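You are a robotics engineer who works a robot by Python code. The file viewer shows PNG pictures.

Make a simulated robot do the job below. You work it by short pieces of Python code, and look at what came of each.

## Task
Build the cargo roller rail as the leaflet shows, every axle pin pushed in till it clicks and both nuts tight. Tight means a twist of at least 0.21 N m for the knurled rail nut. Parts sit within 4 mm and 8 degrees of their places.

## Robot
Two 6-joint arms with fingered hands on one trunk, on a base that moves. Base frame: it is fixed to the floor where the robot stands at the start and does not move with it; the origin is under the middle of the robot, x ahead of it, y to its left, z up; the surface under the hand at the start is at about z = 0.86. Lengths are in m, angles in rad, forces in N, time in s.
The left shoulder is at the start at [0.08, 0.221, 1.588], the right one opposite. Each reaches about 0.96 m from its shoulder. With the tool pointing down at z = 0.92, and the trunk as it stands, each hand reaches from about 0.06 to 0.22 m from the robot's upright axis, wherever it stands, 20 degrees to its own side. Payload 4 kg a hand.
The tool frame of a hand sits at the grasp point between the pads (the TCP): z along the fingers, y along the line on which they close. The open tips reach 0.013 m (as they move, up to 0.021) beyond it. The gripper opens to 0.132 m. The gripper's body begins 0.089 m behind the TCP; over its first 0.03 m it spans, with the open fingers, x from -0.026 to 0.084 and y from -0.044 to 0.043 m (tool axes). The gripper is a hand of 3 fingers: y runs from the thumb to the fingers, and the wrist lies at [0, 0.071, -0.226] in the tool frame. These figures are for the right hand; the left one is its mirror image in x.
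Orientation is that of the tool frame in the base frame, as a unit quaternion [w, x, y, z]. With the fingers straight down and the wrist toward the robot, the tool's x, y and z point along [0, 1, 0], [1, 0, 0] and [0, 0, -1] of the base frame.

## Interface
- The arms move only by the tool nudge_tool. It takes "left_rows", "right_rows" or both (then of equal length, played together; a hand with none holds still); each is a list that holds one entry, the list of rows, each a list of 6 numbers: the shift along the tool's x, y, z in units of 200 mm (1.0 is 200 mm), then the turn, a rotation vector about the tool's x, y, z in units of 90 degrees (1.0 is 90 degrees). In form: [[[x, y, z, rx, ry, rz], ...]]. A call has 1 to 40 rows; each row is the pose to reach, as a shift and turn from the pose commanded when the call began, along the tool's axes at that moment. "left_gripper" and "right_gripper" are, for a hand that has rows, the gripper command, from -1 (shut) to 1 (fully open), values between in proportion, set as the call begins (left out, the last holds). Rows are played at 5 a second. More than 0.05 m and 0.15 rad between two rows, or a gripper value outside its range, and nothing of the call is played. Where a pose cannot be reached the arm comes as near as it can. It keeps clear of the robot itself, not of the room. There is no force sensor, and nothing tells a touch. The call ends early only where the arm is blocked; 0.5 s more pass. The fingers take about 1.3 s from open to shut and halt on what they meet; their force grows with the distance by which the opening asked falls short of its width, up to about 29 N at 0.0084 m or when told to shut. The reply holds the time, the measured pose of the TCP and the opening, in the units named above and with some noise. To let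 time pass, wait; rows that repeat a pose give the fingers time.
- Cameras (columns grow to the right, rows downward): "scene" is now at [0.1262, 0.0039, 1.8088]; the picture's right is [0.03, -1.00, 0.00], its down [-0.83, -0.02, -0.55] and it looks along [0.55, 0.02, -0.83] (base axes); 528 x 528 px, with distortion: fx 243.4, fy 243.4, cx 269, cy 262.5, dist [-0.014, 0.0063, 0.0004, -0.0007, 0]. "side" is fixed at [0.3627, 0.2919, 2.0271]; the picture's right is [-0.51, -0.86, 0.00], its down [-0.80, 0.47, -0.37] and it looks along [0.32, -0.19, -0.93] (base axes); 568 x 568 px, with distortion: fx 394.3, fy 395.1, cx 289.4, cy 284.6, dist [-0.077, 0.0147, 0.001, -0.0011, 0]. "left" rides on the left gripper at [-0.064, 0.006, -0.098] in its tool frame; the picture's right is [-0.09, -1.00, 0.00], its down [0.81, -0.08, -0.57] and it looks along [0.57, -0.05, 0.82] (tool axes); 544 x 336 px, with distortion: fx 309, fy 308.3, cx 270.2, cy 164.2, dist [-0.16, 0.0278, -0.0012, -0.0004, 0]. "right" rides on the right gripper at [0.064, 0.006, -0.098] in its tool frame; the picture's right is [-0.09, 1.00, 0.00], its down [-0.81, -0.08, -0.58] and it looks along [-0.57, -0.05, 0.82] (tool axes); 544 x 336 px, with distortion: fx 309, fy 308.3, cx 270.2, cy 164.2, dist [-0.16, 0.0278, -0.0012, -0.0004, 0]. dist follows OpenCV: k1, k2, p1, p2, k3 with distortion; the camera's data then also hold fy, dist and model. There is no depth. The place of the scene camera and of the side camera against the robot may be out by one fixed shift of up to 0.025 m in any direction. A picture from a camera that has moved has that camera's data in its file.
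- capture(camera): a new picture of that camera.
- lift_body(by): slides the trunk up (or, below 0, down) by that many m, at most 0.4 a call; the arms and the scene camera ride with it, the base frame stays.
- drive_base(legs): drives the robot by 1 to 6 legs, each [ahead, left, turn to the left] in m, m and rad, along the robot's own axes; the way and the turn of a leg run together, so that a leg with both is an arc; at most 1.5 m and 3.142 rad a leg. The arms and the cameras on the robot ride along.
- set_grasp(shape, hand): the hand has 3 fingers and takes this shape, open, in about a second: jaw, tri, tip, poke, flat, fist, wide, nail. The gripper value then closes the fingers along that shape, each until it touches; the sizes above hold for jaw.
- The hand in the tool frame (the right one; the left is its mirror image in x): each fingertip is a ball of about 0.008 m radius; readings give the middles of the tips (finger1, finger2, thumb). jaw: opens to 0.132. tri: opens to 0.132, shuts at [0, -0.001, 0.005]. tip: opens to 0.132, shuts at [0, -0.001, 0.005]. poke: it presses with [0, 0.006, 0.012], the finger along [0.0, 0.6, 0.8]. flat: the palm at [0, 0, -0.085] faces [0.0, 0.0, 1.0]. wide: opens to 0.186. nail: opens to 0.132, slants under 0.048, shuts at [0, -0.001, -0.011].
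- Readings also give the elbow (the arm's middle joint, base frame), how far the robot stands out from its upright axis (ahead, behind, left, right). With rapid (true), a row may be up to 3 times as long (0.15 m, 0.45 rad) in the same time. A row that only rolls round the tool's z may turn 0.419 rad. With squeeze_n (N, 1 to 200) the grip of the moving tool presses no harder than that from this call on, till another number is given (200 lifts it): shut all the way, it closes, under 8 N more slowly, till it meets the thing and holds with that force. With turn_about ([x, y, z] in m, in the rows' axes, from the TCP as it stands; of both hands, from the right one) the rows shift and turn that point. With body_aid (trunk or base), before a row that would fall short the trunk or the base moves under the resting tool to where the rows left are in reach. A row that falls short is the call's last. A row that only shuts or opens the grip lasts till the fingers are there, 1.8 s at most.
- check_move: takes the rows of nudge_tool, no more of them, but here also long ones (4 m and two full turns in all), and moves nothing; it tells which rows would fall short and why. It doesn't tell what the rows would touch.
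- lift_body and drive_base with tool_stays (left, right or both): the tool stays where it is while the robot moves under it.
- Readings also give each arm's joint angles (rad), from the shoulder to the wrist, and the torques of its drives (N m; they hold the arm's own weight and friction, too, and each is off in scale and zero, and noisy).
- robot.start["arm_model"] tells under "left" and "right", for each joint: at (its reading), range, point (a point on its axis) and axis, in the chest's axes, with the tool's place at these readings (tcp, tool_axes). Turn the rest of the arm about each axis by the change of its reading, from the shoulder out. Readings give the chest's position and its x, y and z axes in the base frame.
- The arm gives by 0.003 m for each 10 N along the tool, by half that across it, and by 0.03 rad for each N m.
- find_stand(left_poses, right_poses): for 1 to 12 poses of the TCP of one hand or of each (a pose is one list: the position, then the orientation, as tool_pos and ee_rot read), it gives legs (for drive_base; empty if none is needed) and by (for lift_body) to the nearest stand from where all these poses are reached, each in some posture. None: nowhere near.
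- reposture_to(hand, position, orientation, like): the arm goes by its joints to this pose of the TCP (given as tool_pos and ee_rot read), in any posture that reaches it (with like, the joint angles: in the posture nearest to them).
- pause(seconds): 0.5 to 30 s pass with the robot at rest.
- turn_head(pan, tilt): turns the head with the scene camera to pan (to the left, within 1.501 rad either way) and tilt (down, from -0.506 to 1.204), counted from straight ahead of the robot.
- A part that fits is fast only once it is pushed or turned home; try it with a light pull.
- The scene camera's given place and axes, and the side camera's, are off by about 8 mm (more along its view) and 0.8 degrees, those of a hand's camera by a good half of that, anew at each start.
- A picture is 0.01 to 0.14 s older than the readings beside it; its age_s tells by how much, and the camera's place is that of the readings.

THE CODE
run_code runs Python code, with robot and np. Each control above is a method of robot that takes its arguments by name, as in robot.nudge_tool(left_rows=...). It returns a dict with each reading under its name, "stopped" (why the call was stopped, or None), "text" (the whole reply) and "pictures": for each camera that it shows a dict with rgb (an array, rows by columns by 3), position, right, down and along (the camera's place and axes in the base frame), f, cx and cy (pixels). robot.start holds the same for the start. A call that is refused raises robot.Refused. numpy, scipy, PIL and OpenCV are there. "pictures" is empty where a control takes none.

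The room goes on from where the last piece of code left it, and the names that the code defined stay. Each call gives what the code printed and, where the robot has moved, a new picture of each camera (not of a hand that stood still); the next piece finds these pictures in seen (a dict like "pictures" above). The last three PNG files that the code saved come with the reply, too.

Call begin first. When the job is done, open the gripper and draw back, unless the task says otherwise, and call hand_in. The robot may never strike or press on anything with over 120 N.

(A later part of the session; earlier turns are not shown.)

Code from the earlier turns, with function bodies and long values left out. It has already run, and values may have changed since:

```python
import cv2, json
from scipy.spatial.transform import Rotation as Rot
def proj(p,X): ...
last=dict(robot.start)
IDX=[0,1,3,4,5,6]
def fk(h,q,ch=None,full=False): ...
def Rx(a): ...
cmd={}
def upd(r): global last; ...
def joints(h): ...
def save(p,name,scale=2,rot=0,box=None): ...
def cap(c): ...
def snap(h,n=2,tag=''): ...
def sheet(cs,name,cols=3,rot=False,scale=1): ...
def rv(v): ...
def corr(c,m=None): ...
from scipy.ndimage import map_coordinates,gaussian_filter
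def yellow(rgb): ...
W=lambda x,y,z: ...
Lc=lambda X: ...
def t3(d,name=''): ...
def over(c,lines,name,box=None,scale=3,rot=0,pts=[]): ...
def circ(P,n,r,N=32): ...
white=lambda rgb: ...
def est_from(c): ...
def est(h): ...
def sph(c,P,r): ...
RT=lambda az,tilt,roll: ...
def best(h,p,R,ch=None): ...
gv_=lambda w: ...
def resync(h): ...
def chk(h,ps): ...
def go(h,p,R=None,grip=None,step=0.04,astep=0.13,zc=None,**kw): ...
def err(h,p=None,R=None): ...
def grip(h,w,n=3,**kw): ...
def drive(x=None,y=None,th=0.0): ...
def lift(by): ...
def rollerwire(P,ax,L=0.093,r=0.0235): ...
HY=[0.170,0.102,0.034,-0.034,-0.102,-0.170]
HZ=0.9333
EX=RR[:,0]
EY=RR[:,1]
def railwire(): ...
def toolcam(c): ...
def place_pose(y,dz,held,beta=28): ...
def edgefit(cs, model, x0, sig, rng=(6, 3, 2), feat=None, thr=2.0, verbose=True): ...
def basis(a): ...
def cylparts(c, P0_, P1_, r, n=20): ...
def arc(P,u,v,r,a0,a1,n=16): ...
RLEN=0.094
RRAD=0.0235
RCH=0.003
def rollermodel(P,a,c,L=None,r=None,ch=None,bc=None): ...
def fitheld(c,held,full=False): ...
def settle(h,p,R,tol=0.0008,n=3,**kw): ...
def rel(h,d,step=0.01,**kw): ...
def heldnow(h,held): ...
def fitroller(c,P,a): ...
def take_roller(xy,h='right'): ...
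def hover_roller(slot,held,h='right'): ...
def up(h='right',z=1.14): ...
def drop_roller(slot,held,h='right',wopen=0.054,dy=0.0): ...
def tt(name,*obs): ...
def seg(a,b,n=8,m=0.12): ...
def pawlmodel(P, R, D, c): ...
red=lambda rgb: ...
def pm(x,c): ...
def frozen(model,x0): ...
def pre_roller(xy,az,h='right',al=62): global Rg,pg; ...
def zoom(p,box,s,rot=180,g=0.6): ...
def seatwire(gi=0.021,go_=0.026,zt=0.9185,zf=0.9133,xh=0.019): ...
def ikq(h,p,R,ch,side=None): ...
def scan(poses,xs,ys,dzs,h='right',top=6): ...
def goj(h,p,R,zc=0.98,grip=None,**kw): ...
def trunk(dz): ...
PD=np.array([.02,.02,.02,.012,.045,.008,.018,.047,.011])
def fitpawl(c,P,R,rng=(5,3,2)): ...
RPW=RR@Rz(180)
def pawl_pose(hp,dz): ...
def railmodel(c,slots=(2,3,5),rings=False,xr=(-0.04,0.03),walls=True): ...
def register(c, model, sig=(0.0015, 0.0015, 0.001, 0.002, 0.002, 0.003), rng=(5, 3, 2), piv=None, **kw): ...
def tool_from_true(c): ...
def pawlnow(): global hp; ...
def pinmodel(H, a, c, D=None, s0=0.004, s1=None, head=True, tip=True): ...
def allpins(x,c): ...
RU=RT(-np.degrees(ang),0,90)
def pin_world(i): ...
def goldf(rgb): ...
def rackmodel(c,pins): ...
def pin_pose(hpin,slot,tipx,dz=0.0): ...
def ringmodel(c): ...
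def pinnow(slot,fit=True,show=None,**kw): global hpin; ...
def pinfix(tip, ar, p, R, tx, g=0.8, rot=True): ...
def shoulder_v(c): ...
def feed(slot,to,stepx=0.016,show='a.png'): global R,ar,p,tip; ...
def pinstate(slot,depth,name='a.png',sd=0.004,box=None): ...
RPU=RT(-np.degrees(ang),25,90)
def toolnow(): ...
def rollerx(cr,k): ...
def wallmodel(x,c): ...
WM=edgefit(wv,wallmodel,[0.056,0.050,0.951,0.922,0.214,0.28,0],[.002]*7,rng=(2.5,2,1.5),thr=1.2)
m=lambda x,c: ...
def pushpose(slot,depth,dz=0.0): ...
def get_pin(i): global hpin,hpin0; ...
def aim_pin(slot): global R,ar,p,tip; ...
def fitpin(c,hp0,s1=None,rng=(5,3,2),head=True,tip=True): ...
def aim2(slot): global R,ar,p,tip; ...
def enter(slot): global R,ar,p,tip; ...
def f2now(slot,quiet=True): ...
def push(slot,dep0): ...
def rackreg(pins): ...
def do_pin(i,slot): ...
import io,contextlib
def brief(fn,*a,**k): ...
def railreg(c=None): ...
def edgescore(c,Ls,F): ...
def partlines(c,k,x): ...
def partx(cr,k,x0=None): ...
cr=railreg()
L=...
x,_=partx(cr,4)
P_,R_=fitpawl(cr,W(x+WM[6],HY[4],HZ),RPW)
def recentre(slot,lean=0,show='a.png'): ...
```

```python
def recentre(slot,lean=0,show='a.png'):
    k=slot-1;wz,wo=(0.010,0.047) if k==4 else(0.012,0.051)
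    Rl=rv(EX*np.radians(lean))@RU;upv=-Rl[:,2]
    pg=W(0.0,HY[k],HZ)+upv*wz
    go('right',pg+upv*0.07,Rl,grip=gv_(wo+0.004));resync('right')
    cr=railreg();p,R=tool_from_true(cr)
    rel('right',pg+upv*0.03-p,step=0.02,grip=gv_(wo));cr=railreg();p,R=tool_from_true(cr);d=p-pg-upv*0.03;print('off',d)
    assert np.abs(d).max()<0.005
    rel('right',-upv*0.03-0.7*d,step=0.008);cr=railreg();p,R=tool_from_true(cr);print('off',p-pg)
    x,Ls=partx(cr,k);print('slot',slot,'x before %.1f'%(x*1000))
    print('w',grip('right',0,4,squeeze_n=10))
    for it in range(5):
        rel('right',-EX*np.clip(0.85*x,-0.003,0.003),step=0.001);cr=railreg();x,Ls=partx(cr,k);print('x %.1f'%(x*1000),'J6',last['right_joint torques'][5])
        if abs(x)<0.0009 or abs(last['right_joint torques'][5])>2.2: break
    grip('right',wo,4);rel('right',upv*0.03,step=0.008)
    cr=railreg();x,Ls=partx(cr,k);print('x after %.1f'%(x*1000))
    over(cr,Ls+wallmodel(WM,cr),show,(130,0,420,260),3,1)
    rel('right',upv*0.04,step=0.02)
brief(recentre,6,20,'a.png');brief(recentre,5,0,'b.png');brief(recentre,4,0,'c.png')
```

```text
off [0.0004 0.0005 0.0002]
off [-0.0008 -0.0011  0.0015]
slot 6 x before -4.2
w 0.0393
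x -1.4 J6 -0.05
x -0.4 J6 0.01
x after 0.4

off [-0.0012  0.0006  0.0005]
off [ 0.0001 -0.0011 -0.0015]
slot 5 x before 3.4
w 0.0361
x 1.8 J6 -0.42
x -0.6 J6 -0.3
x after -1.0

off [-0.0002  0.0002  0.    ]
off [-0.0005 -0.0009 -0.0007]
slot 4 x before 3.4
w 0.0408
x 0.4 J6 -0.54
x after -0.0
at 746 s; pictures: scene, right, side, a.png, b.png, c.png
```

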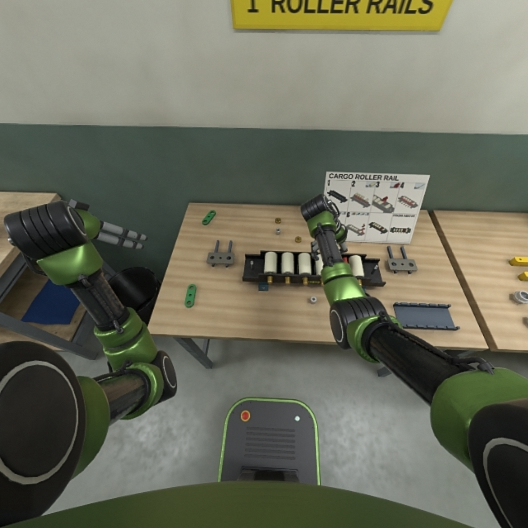

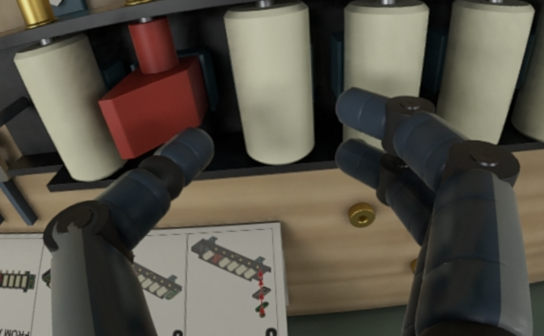

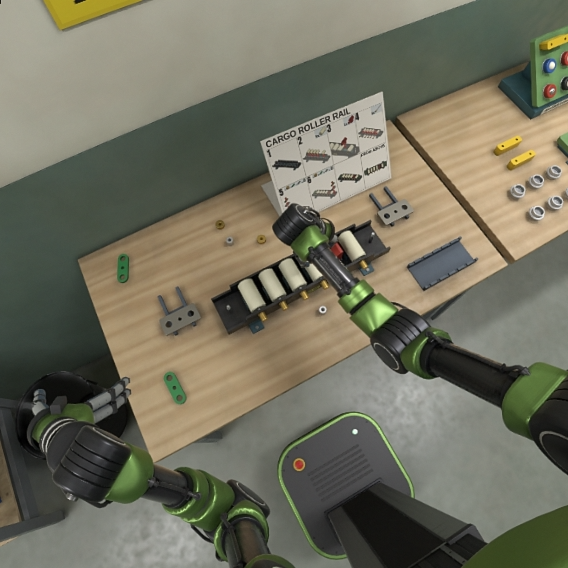

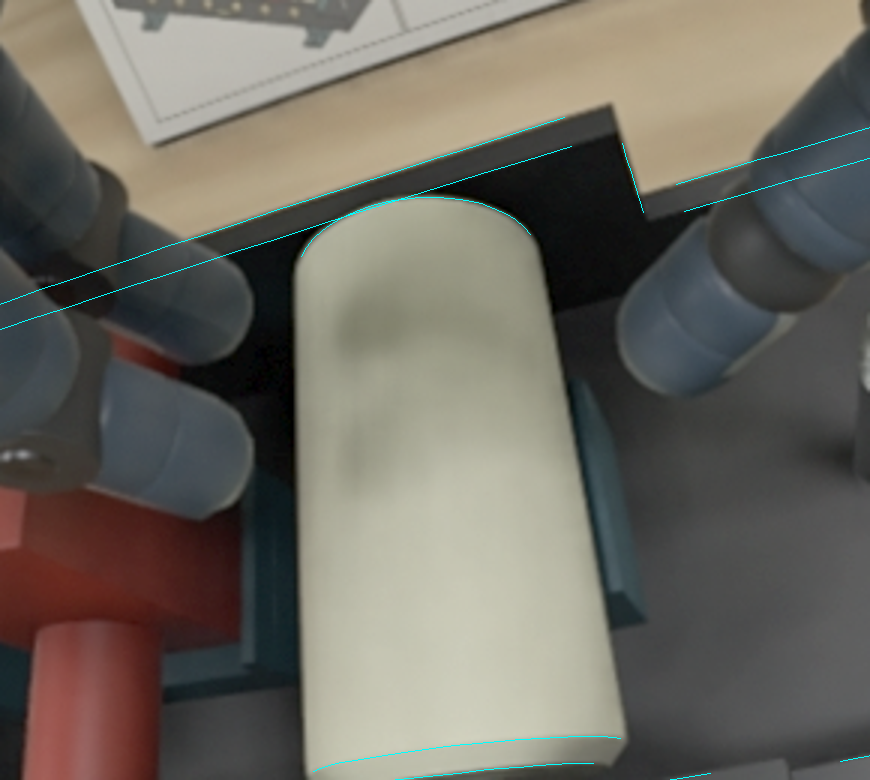

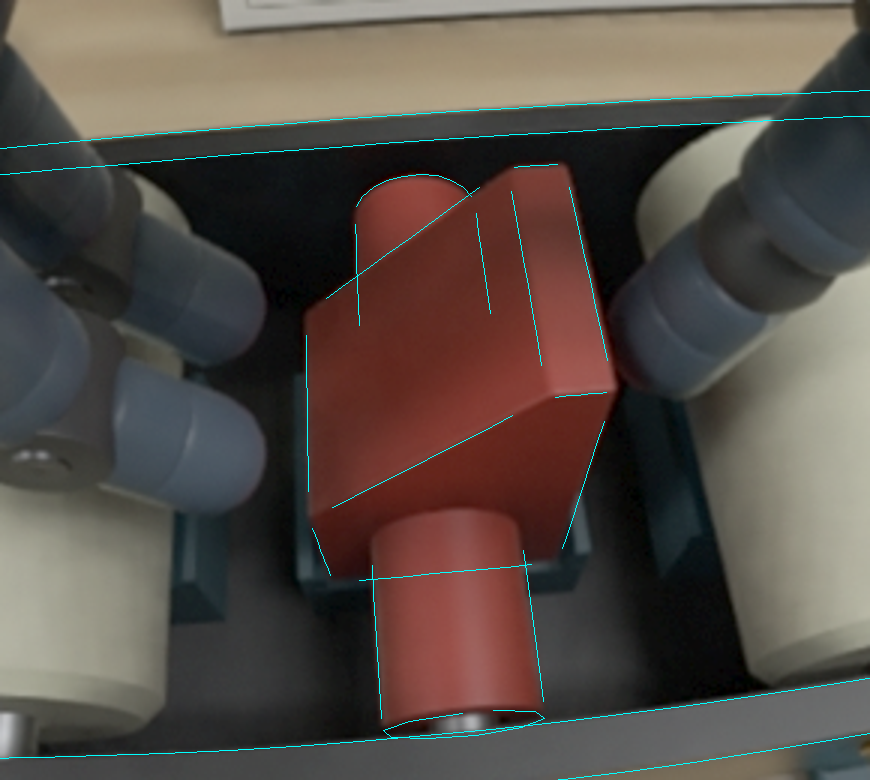

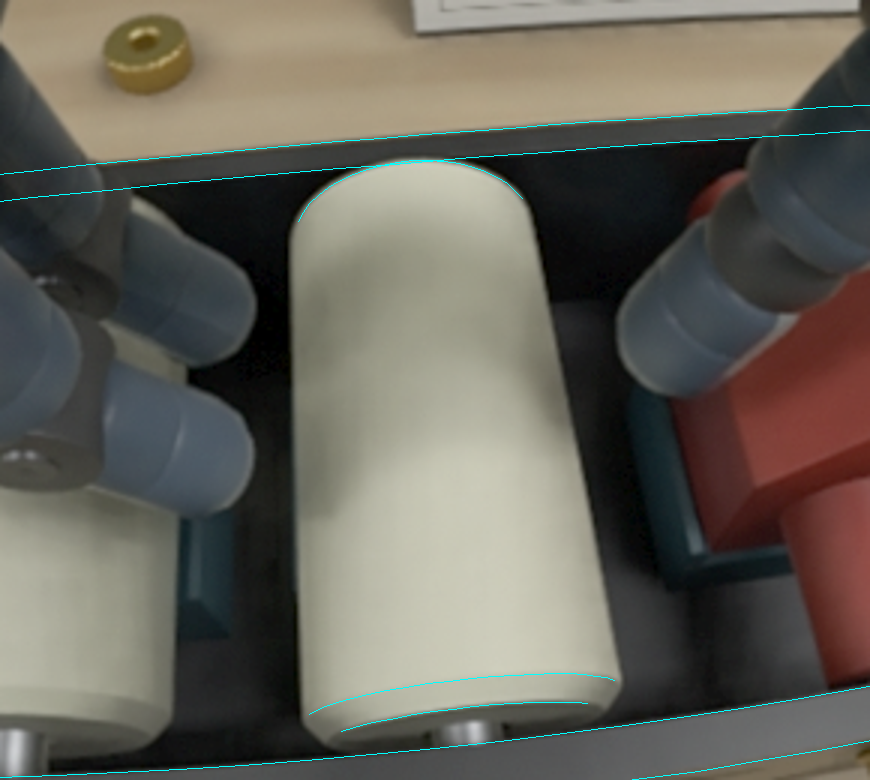

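```python
go('right',W(-0.1,0.0,1.05),RT(-1.85,10,95));drive(0.06,0.42)
ims=[]
for sh_ in('tip','tri','nail'):
    upd(robot.set_grasp(shape=sh_,hand='right'))
    for w in(0.06,0.04,0.028,0.018,0.0):
        grip('right',w,7,squeeze_n=15);print(sh_,w,last['right_grip_width'],last['right_fingertips'])
        if w in(0.028,0.0): ims.append(cap('right'))
sheet(ims,'a.png',2,True,1.3)
```

```text
drive None [0.0599, 0.4236, -0.029] [0.0618, 0.4211, 1.5382]
tip 0.06 0.0597 [[0.0123, 0.0379, 0.0047], [-0.0117, 0.0377, 0.0056], [-0.0001, -0.0389, 0.0042]]
tip 0.04 0.0409 [[0.012, 0.0277, 0.0041], [-0.0111, 0.0282, 0.0049], [-0.0001, -0.0304, 0.0042]]
tip 0.028 0.0278 [[0.0116, 0.0215, 0.0046], [-0.0122, 0.0213, 0.0051], [0.0, -0.0227, 0.0034]]
tip 0.018 0.0173 [[0.0123, 0.0172, 0.005], [-0.0124, 0.0164, 0.0057], [0.0003, -0.0176, 0.0045]]
tip 0.0 0.0 [[0.0123, 0.0042, 0.0038], [-0.0122, 0.0034, 0.0042], [0.0, -0.0019, 0.0025]]
tri 0.06 0.0595 [[0.012, 0.0379, 0.0045], [-0.0121, 0.0379, 0.0047], [0.0002, -0.0391, 0.0042]]
tri 0.04 0.0394 [[0.0118, 0.0273, 0.0045], [-0.0119, 0.0282, 0.0067], [0.0006, -0.0292, 0.0041]]
tri 0.028 0.0284 [[0.0124, 0.0224, 0.0049], [-0.0124, 0.0223, 0.0056], [0.0005, -0.0233, 0.0041]]
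tri 0.018 0.0183 [[0.0121, 0.0169, 0.0052], [-0.0112, 0.0176, 0.0049], [0.0004, -0.018, 0.0044]]
tri 0.0 0.0 [[0.0123, 0.0025, 0.0041], [-0.0127, 0.0026, 0.0036], [-0.0002, -0.0015, 0.0016]]
nail 0.06 0.0598 [[0.0123, 0.0382, -0.003], [-0.0123, 0.0377, -0.0031], [-0.0006, -0.0389, -0.0039]]
nail 0.04 0.0403 [[0.0116, 0.0279, -0.0115], [-0.0114, 0.0275, -0.0109], [-0.0004, -0.0299, -0.0122]]
nail 0.028 0.0278 [[0.0121, 0.0213, -0.0118], [-0.0119, 0.0226, -0.0109], [0.0006, -0.0229, -0.0123]]
nail 0.018 0.0177 [[0.0118, 0.0176, -0.0108], [-0.012, 0.0166, -0.0112], [-0.0006, -0.018, -0.012]]
nail 0.0 0.0 [[0.012, 0.0026, -0.012], [-0.0117, 0.0026, -0.0111], [0.0001, -0.0037, -0.0123]]
at 789 s; pictures: scene, right, left, side, a.png
```

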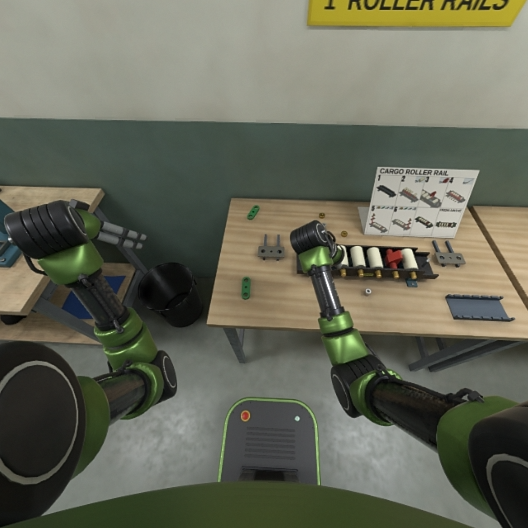

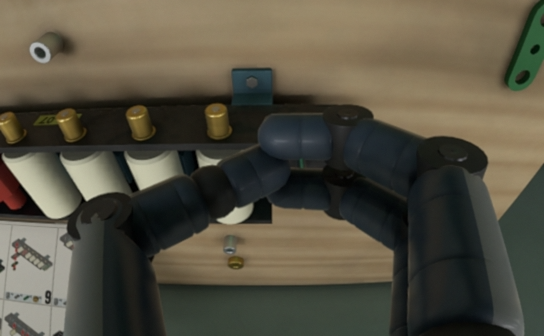

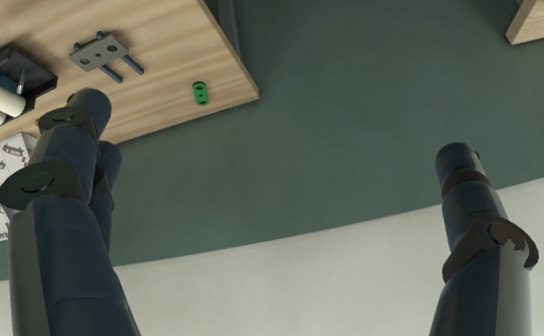

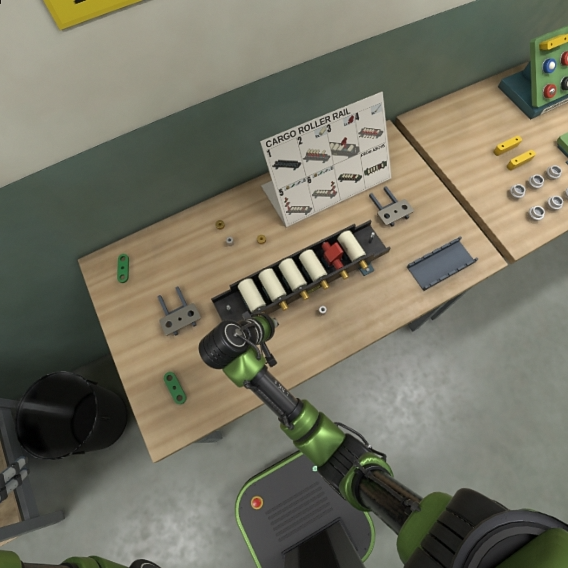

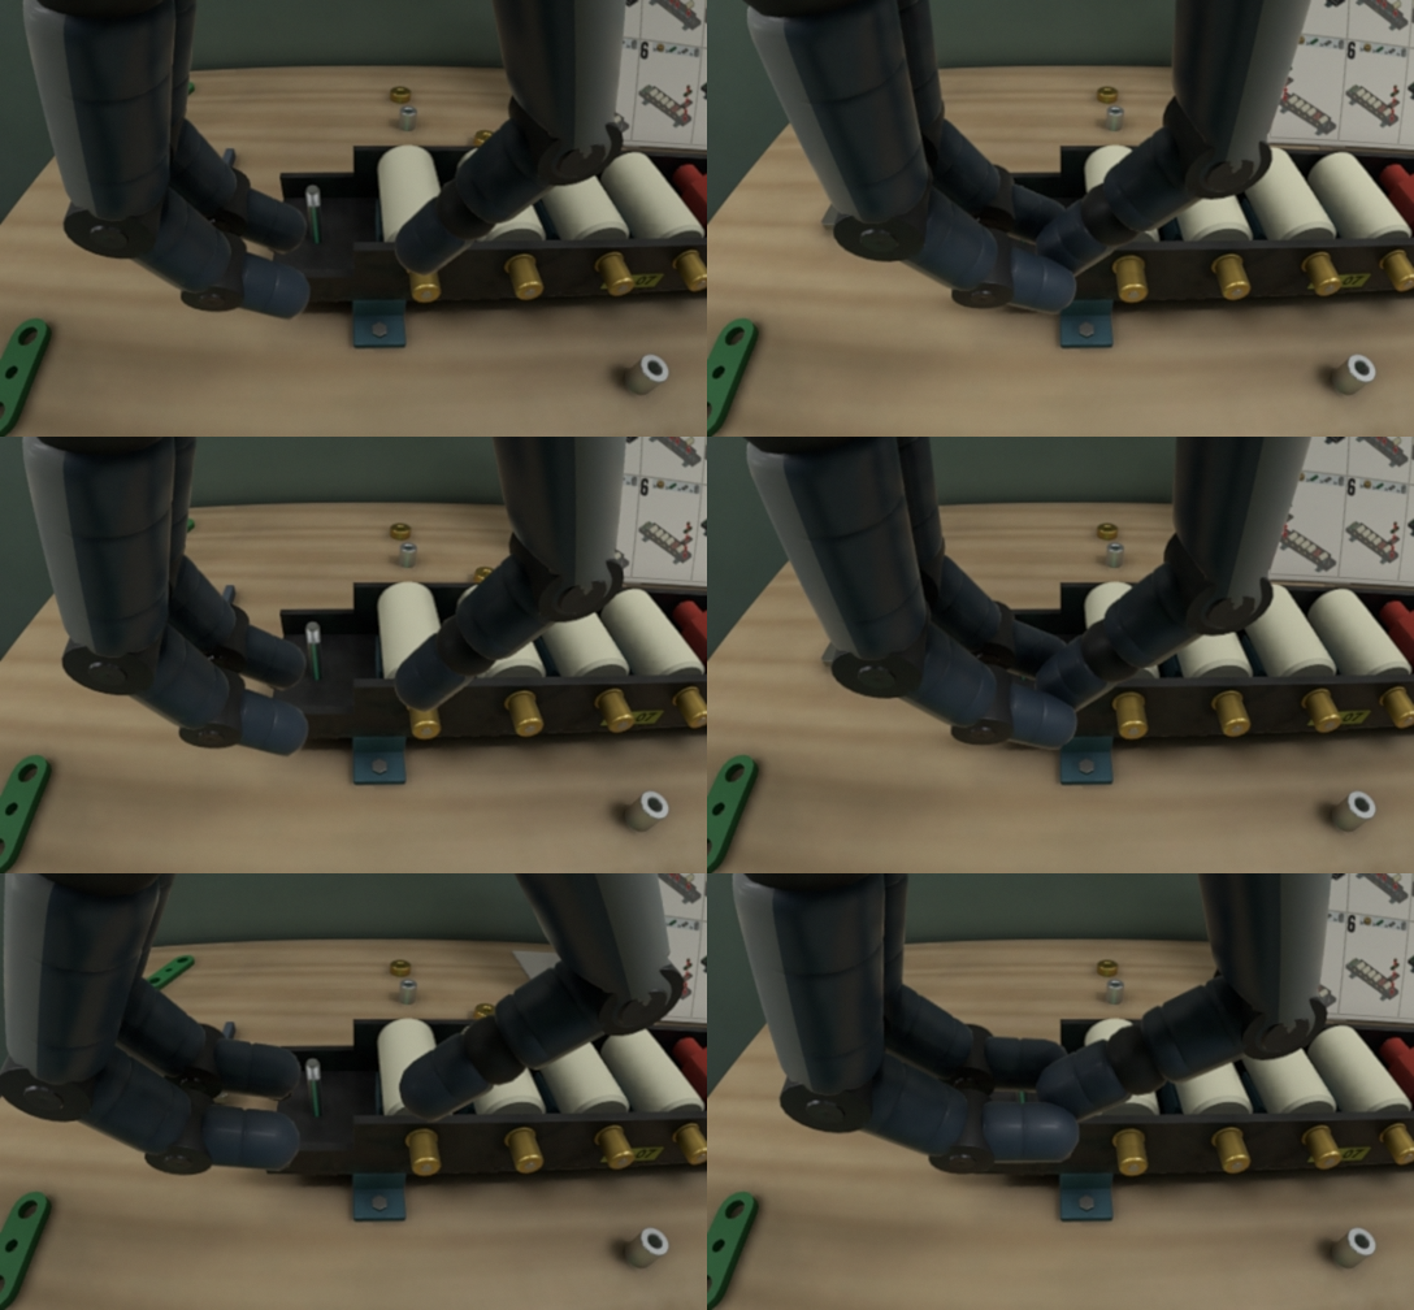

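```python
upd(robot.set_grasp(shape='jaw',hand='right'))
def torq(h='right'): return np.array(last[h+'_joint torques'],float)[IDX]
def Jac(h='right'):
    pp,RR_,pts,axs=fk(h,joints(h),None,True);return np.vstack([np.cross(axs,pp-pts).T,axs.T])
TSD=np.array([0.4,0.6,0.35,0.1,0.08,0.05])
def force(T0,h='right'):
    J=Jac(h)[:3].T;return np.linalg.lstsq(J/TSD[:,None],(torq(h)-T0)/TSD,rcond=None)[0]
Rq=RT(-1.85,70,90);pg=W(-0.0725,HY[0],HZ)-Rq@[0,0.001,0.005]
go('right',pg+[-0.05,0,0.08],RT(-1.85,45,90),grip=gv_(0.036))
go('right',pg-EX*0.035,Rq,step=0.02);resync('right')
(p,R),cr=toolnow();print(p-(pg-EX*0.035),joints('right'))
rel('right',pg-p,step=0.008);(p,R),cr=toolnow();print(p-pg)
over(cr,ringmodel(cr),'a.png',None,2.5,1)
```

```text
fit n 62 med px 0.27 inl 0.77
 reg mm [-1.8  2.5 -1.5] deg [0.03 0.   0.05]
[ 0.0006 -0.0004  0.0025] [-0.33  -0.124  0.     1.363 -1.464 -1.009  0.005]
fit n 59 med px 0.25 inl 0.75
 reg mm [-2.5  1.3 -1.9] deg [-0.01  0.    0.08]
[-0.001  -0.0008  0.0003]
at 796 s; pictures: scene, right, side, a.png
```

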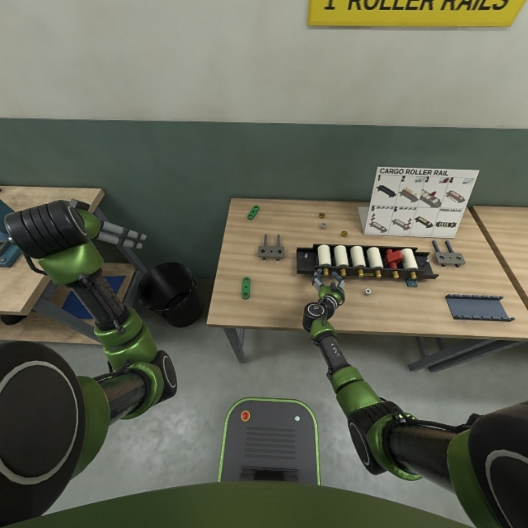

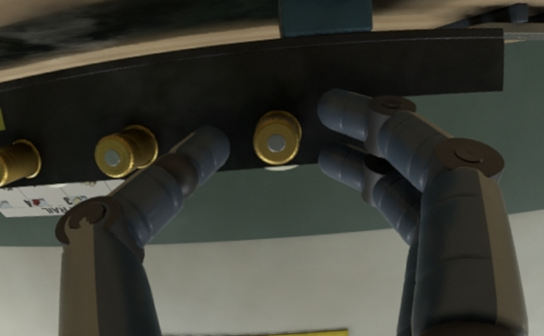

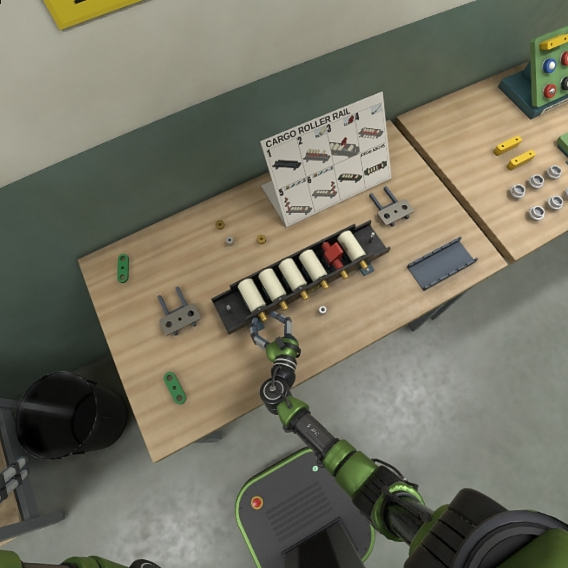

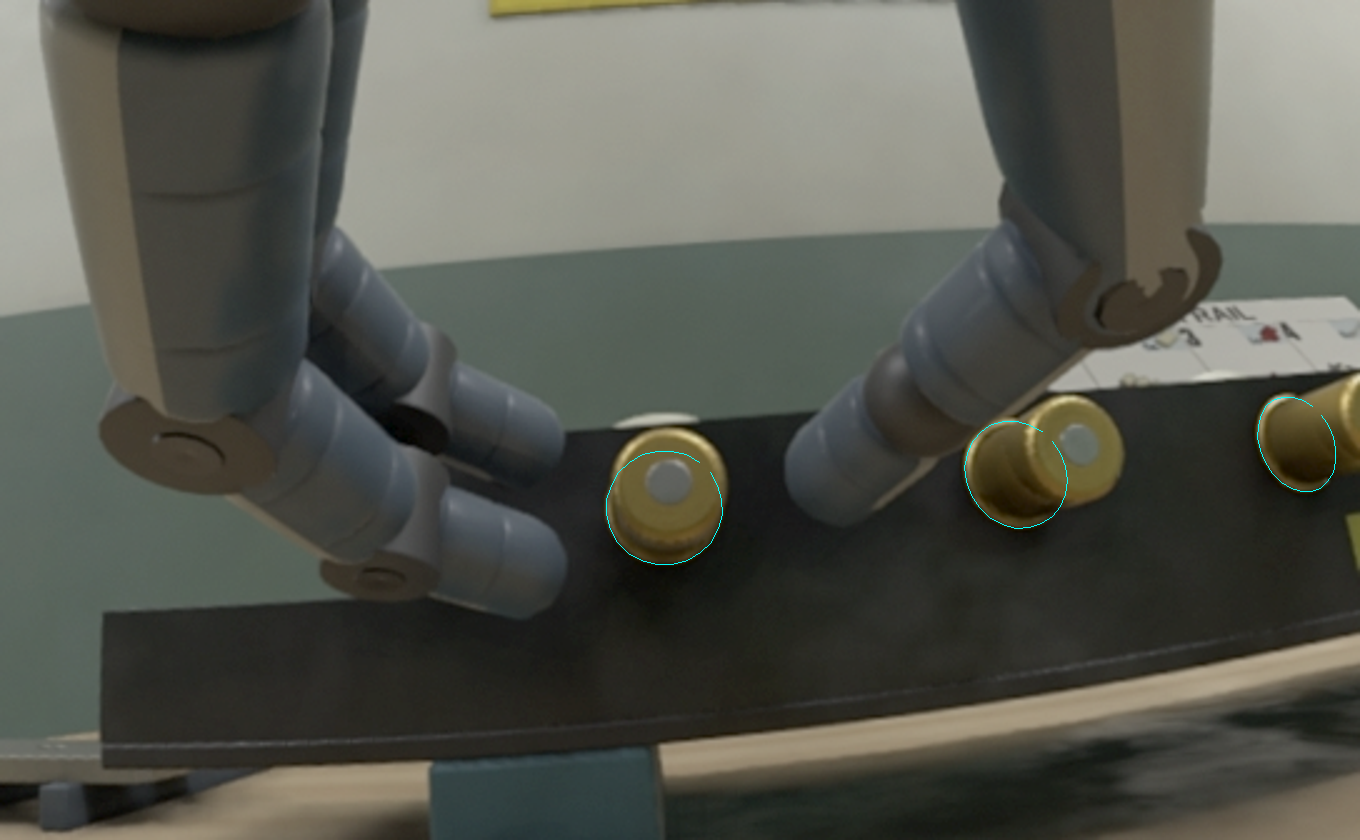

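```python
T0=torq();print('w',grip('right',0,5,squeeze_n=25),force(T0));(p0,R0),cr0=toolnow();n=0
for it in range(6):
    rel('right',-EX*0.0015,step=0.001);n+=1
    with contextlib.redirect_stdout(io.StringIO()): (p,R),cr=toolnow()
    F=force(T0);print('cmd -%.1f'%(1.5*n),'moved %.1f'%((p-p0)@EX*1000),'F',np.round(F,1))
    if F@EX<-14.5 or (p-p0)@EX<-0.004: break
ims=[np.array(over(c,[],None,(190,60,380,220),4,1)) for c in(cr0,cr)];save(np.hstack(ims),'a.png',1)
rel('right',EX*0.0015*n,step=0.002);grip('right',0.036,4);rel('right',-EX*0.035,step=0.01)
```

```text
w 0.0109 [-2.6956  0.2159  0.9391]
fit n 55 med px 0.39 inl 0.69
 reg mm [-0.1 -0.   2.2] deg [ 1.89 -0.    0.06]
cmd -1.5 moved -0.1 F [-3.5  0.2  0.8]
cmd -3.0 moved 0.5 F [-8.7  0.3  1.9]
cmd -4.5 moved 3.2 F [-12.3   0.4   2.3]
cmd -6.0 moved 0.7 F [-13.    0.1   2. ]
cmd -7.5 moved -0.4 F [-13.7   0.4   1.9]
cmd -9.0 moved -2.4 F [-13.6   0.3   2.2]
at 808 s; pictures: scene, right, side, a.png
```

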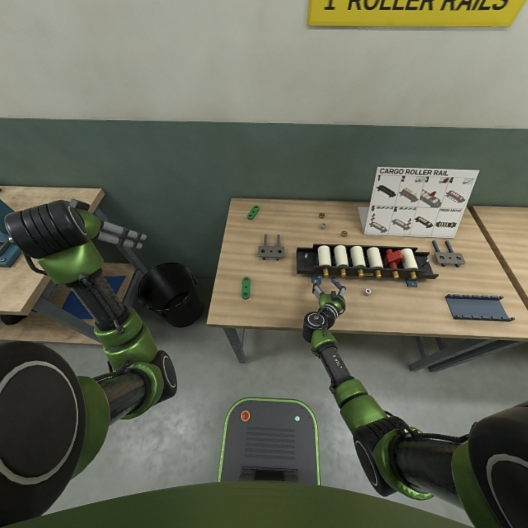

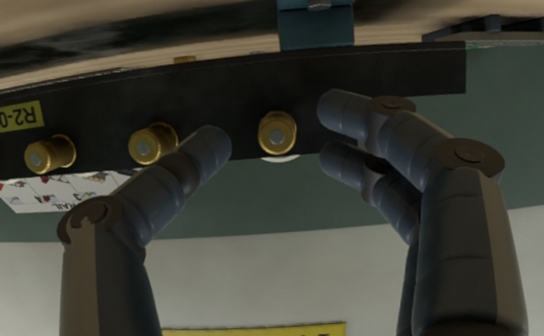

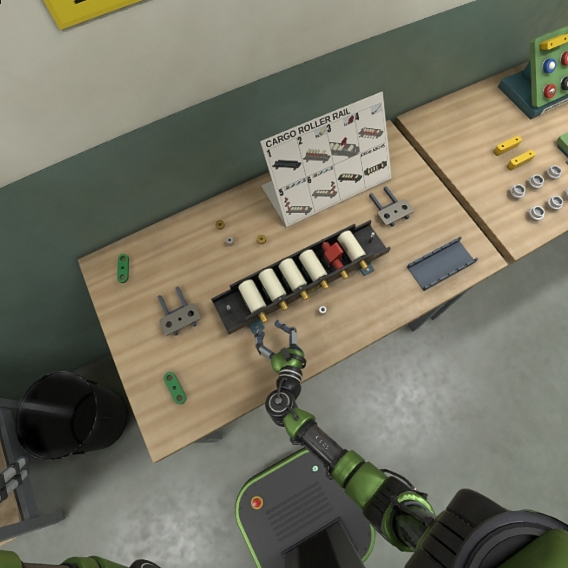

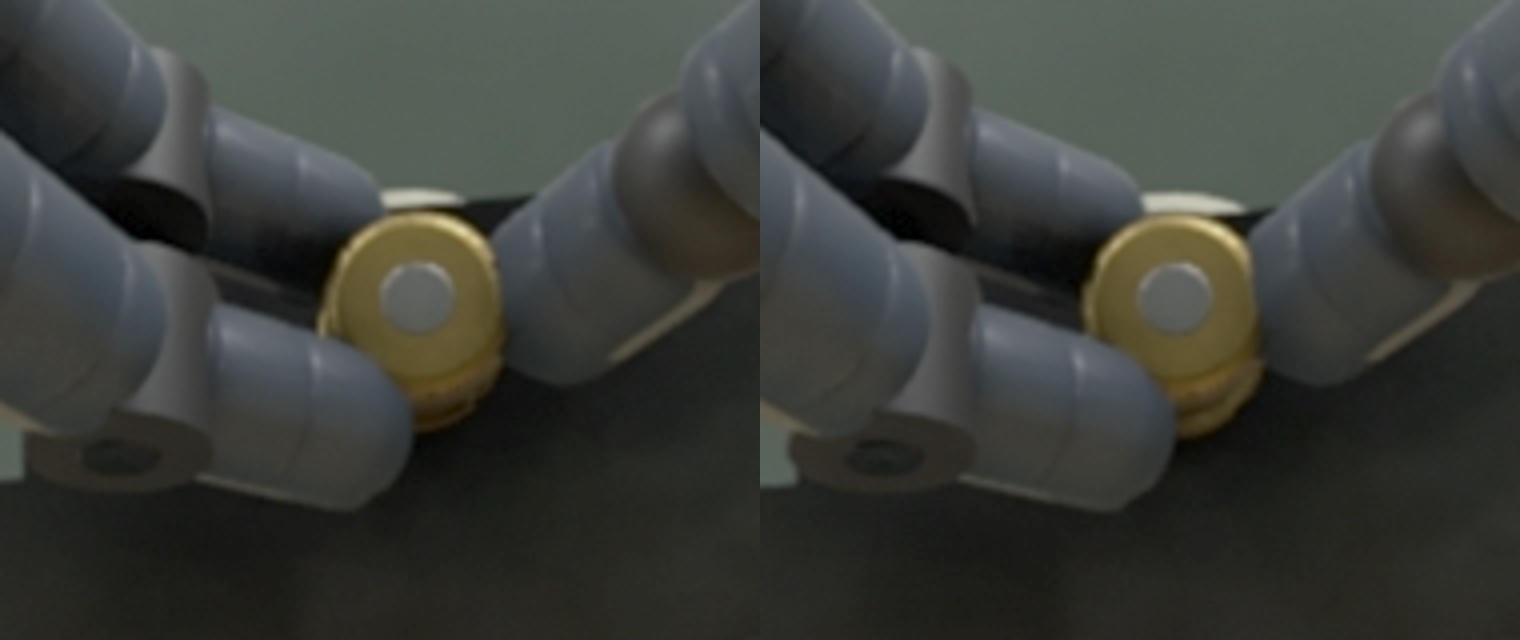

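```python
go('right',cmd['right'][0]+[-0.01,0,0.03],RT(-1.85,45,90),grip=-1,squeeze_n=200)
go('right',pushpose(1,0.100),RPU,step=0.02);grip('right',0,5);resync('right')
f,cr=f2now(1)
rel('right',EX*(0.112-f[0])-EY*(f[1]+0.001)-[0,0,f[2]],step=0.004);f,cr=f2now(1);T0=torq()
for k in range(24):
    rel('right',EX*(0.003 if k<7 else 0.004),step=0.002);F=force(T0);print('F %.1f'%(F@EX),np.round(F[1:],1),end=' ');f,cr=f2now(1)
    if F@EX>52 or abs(f[1])>0.006 or abs(f[2])>0.005: break
save(cr,'a.png',2.5,180)
rel('right',-EX*0.06,step=0.008)
```

```text
f2 depth 101.0 y -6.1 z -1.8 J1 -0.1 J4 7.4 J6 0.03
f2 depth 112.8 y -1.2 z -0.5 J1 0.5 J4 7.3 J6 0.08
F -1.4 [0.6 1.9] f2 depth 116.0 y -1.4 z -0.3 J1 -0.5 J4 7.6 J6 -0.07
F -0.8 [0.3 0.9] f2 depth 119.0 y -1.2 z -0.9 J1 0.2 J4 7.3 J6 0.02
F 2.5 [0.2 1.8] f2 depth 120.6 y -0.6 z 0.3 J1 0.8 J4 8.6 J6 0.71
F 10.8 [-1.9 -1.1] f2 depth 121.1 y -2.7 z 1.3 J1 1.4 J4 9.1 J6 1.98
F 11.2 [-1.9 -1.7] f2 depth 123.8 y -2.3 z 1.1 J1 1.5 J4 8.9 J6 2.00
F 12.2 [-1.8 -0.5] f2 depth 125.4 y -2.3 z 1.1 J1 1.5 J4 9.6 J6 2.31
F 19.9 [-4.4 -2.1] f2 depth 125.5 y -2.1 z 0.8 J1 3.0 J4 10.6 J6 3.46
F 27.7 [-5.8 -1.8] f2 depth 124.5 y -2.0 z 1.5 J1 3.8 J4 12.7 J6 4.94
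F 34.2 [-6.9 -1.3] f2 depth 125.1 y -1.1 z 0.4 J1 4.6 J4 14.6 J6 6.13
F 42.8 [-9.2 -3.2] f2 depth 125.4 y -1.1 z 0.3 J1 5.3 J4 15.3 J6 7.44
F 50.8 [-10.8  -3.4] f2 depth 124.6 y -0.2 z 0.9 J1 6.3 J4 17.2 J6 8.92
F 58.8 [-13.6  -5.3] f2 depth 125.3 y -1.2 z 0.6 J1 7.9 J4 18.2 J6 10.17
at 823 s; pictures: scene, right, side, a.png
```

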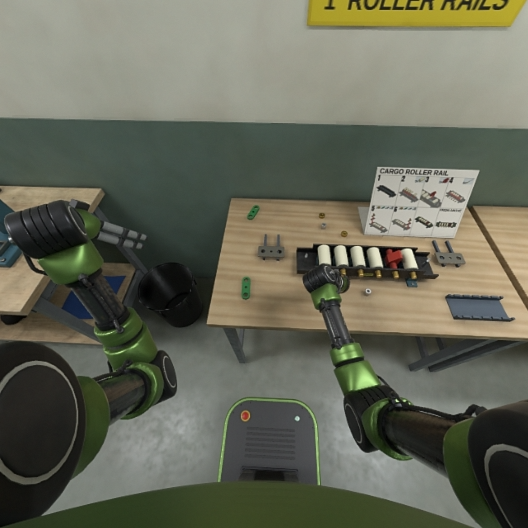

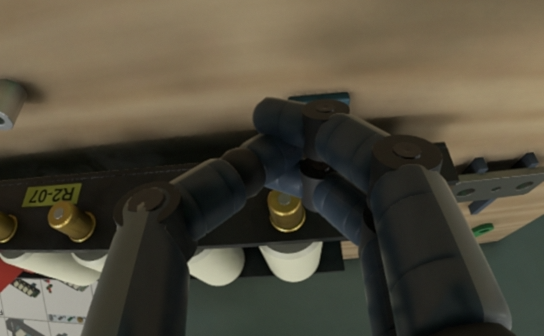

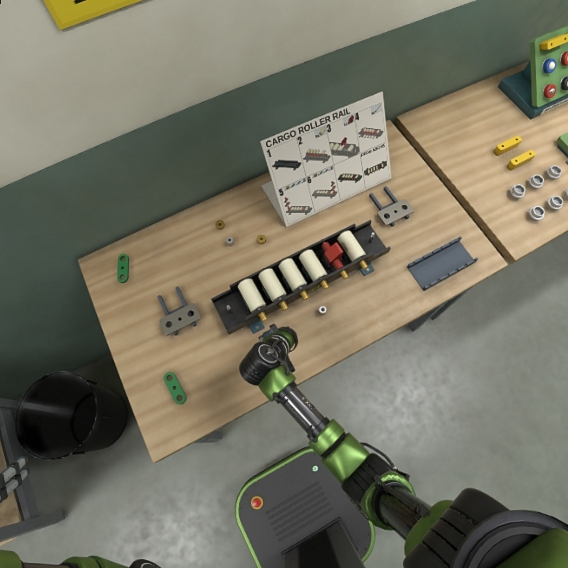

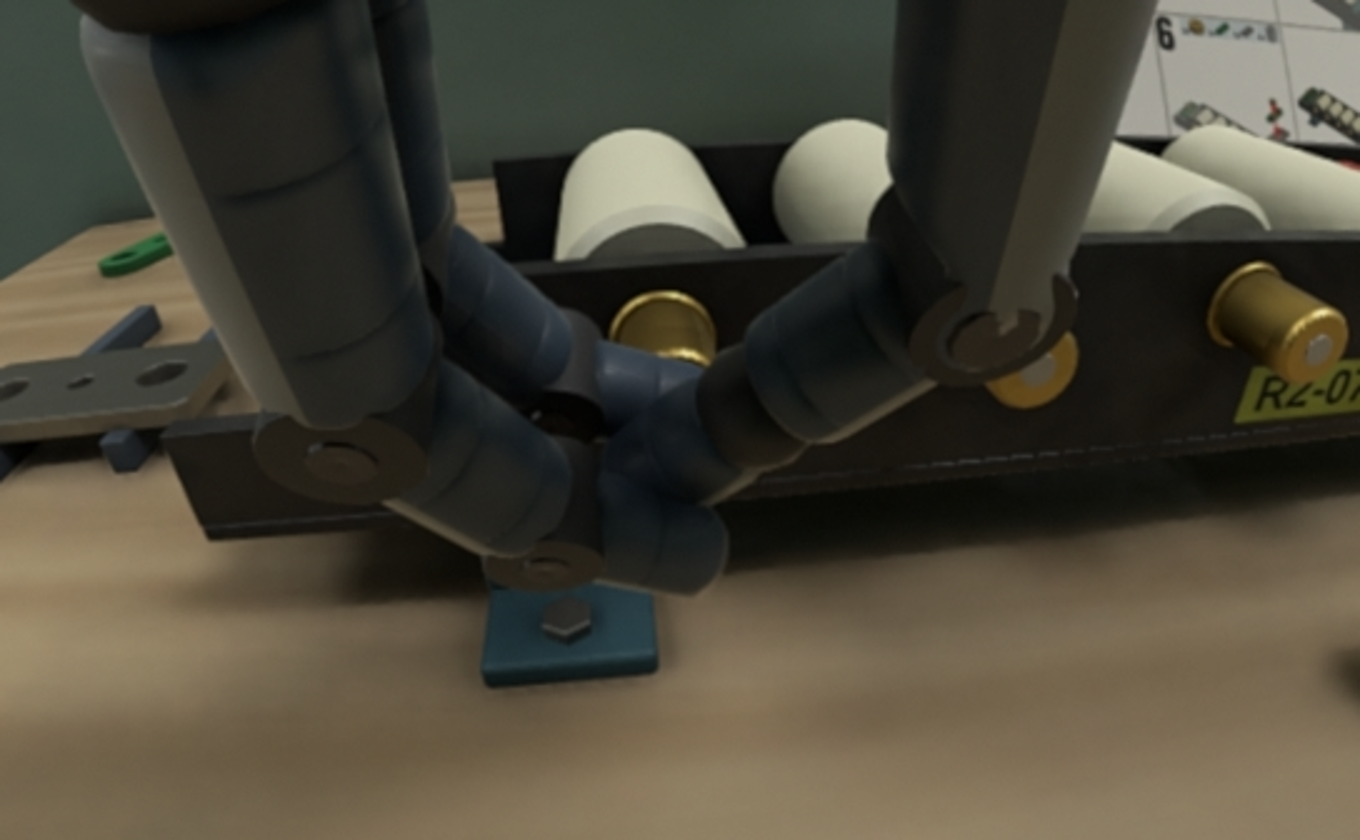

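```python
go('right',pg+[-0.05,0,0.05],RT(-1.85,45,90),grip=gv_(0.036))
go('right',pg-EX*0.035,Rq,step=0.02);resync('right')
(p,R),cr=toolnow();rel('right',pg-p,step=0.008);(p,R),cr=toolnow();print(p-pg)
T0=torq();print('w',grip('right',0,5,squeeze_n=25),force(T0));c0=snap('right');n=0
def shift(c0,c,box):
    g0=cv2.cvtColor(c0['rgb'],cv2.COLOR_RGB2GRAY);g=cv2.cvtColor(c['rgb'],cv2.COLOR_RGB2GRAY);x0,y0,x1,y1=box;m=12
    r=cv2.matchTemplate(g[y0-m:y1+m,x0-m:x1+m],g0[y0:y1,x0:x1],cv2.TM_CCOEFF_NORMED);_,v,_,(a,b)=cv2.minMaxLoc(r);a=np.clip(a,1,2*m-1);b=np.clip(b,1,2*m-1)
    return np.round([a-m+0.5*(r[b,a-1]-r[b,a+1])/(r[b,a-1]-2*r[b,a]+r[b,a+1]),b-m+0.5*(r[b-1,a]-r[b+1,a])/(r[b-1,a]-2*r[b,a]+r[b+1,a])],2)
for it in range(9):
    rel('right',-EX*0.001,step=0.001);n+=1;c=snap('right');F=force(T0)
    sL=shift(c0,c,(90,125,140,180));sR=shift(c0,c,(485,20,515,60));dx=(sL[0]-sR[0])
    print('cmd -%d'%n,'F %.1f'%(F@EX),'neighbour px',sL,'wall end px',sR,'head',shift(c0,c,(262,130,290,160)))
    if F@EX<-17 or dx>5: break
rel('right',EX*0.003,step=0.002);grip('right',0.036,4);rel('right',-EX*0.035,step=0.01)
```

```text
fit n 65 med px 0.25 inl 0.77
 reg mm [-1.2  1.  -1. ] deg [0.02 0.   0.04]
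fit n 57 med px 0.27 inl 0.81
 reg mm [-2.   1.3 -0.6] deg [0.   0.   0.05]
[-0.0008 -0.0003  0.0002]
w 0.012 [ 0.7714 -1.4728 -0.5341]
cmd -1 F -0.8 neighbour px [-0.16  0.07] wall end px [-0.12  0.03] head [0.06 0.06]
cmd -2 F -4.7 neighbour px [-0.07 -0.43] wall end px [-0.18 -0.37] head [ 0.32 -0.1 ]
cmd -3 F -7.9 neighbour px [-0.15 -0.67] wall end px [-0.81 -0.7 ] head [ 0.8 -0.1]
cmd -4 F -7.1 neighbour px [-0.31 -0.45] wall end px [-0.87 -0.68] head [ 0.8  -0.14]
cmd -5 F -10.0 neighbour px [-0.29 -0.46] wall end px [-0.89 -0.7 ] head [ 0.81 -0.16]
cmd -6 F -11.2 neighbour px [-0.19 -0.34] wall end px [-1.01 -0.67] head [ 0.86 -0.24]
cmd -7 F -10.7 neighbour px [ 1.34 -1.19] wall end px [-2.81 -0.37] head [ 0.91 -0.3 ]
cmd -8 F -10.9 neighbour px [ 2.81 -2.12] wall end px [-4.22 -0.13] head [ 0.9  -0.31]
at 836 s; pictures: scene, right, side
```

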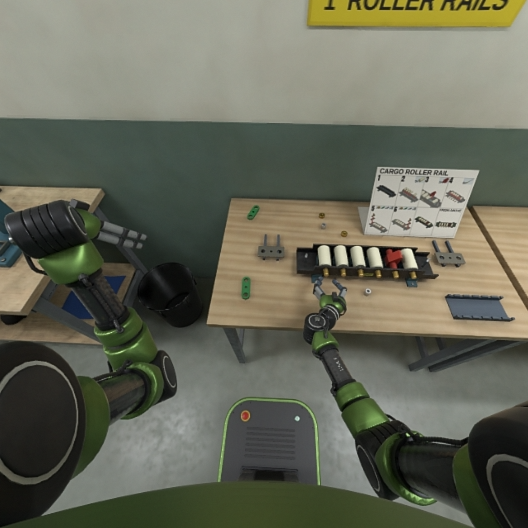

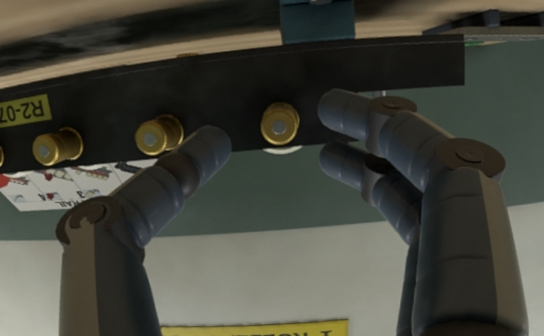

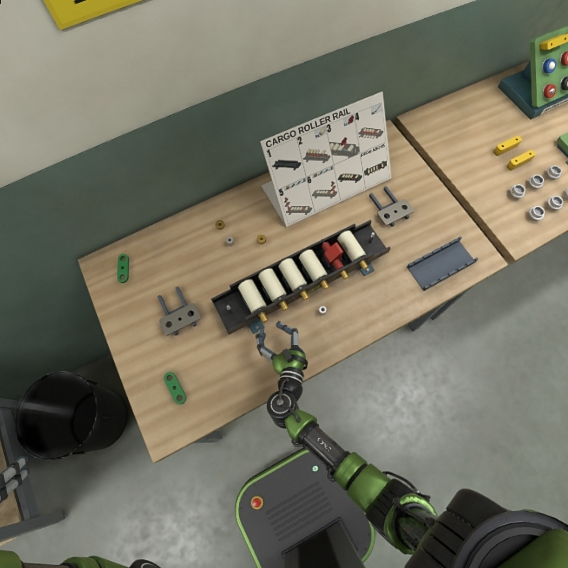

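```python
def repush(slot):
    go('right',pushpose(slot,0.100),RPU,step=0.02);grip('right',0,5,squeeze_n=15);resync('right')
    f,cr=f2now(slot)
    rel('right',EX*(0.114-f[0])-EY*(f[1]+0.001)-[0,0,f[2]],step=0.004);f,cr=f2now(slot);T0=torq()
    for k in range(14):
        rel('right',EX*0.004,step=0.002);F=force(T0);print('F %.1f'%(F@EX),end=' ');f,cr=f2now(slot)
        if F@EX>30 or abs(f[1])>0.006 or abs(f[2])>0.005: break
    rel('right',-EX*0.04,step=0.008)
go('right',cmd['right'][0]+[-0.01,0,0.03],RT(-1.85,45,90),grip=-1,squeeze_n=15)
repush(1)
go('right',np.r_[cmd['right'][0][:2],1.02],RT(-1.85,10,90),grip=gv_(0.055));drive(0.10,0.42)
brief(recentre,3,0,'a.png');brief(recentre,2,0,'b.png');brief(recentre,1,0,'c.png')
```

```text
f2 depth 103.1 y -3.3 z -0.5 J1 0.1 J4 7.2 J6 0.02
f2 depth 113.7 y -1.8 z -0.4 J1 0.5 J4 7.2 J6 0.11
F -1.6 f2 depth 116.7 y -1.9 z 0.1 J1 -0.6 J4 7.3 J6 -0.09
F -0.0 f2 depth 120.6 y -2.3 z -0.3 J1 0.2 J4 7.2 J6 0.10
F 7.3 f2 depth 120.8 y -3.6 z -0.2 J1 0.4 J4 9.2 J6 1.50
F 11.2 f2 depth 123.5 y -3.4 z -0.3 J1 1.1 J4 9.1 J6 2.00
F 17.5 f2 depth 124.5 y -3.4 z 0.1 J1 1.9 J4 10.7 J6 3.17
F 25.5 f2 depth 124.7 y -3.0 z -0.3 J1 2.5 J4 12.0 J6 4.50
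F 32.8 f2 depth 124.9 y -2.8 z -0.6 J1 3.8 J4 13.3 J6 5.72
drive None [0.0954, 0.4181, -0.035] [0.0986, 0.4179, 1.538]
off [-0.0005  0.0004  0.0008]
off [-0.0004  0.0023 -0.0024]
slot 3 x before 3.4
w 0.041
x 0.8 J6 -0.41
x after 0.6

off [ 0.001  -0.0021 -0.0002]
off [-0.0001 -0.0016  0.0003]
slot 2 x before 3.6
w 0.0409
x 1.6 J6 -0.47
x 0.4 J6 -0.58
x after -0.2

off [-0.0003 -0.0001  0.0003]
off [ 0.0001 -0.0009 -0.0001]
slot 1 x before 3.4
w 0.0393
x 1.8 J6 -0.58
x 0.4 J6 -0.68
x after -0.4
at 882 s; pictures: scene, right, left, side, a.png, b.png, c.png
```

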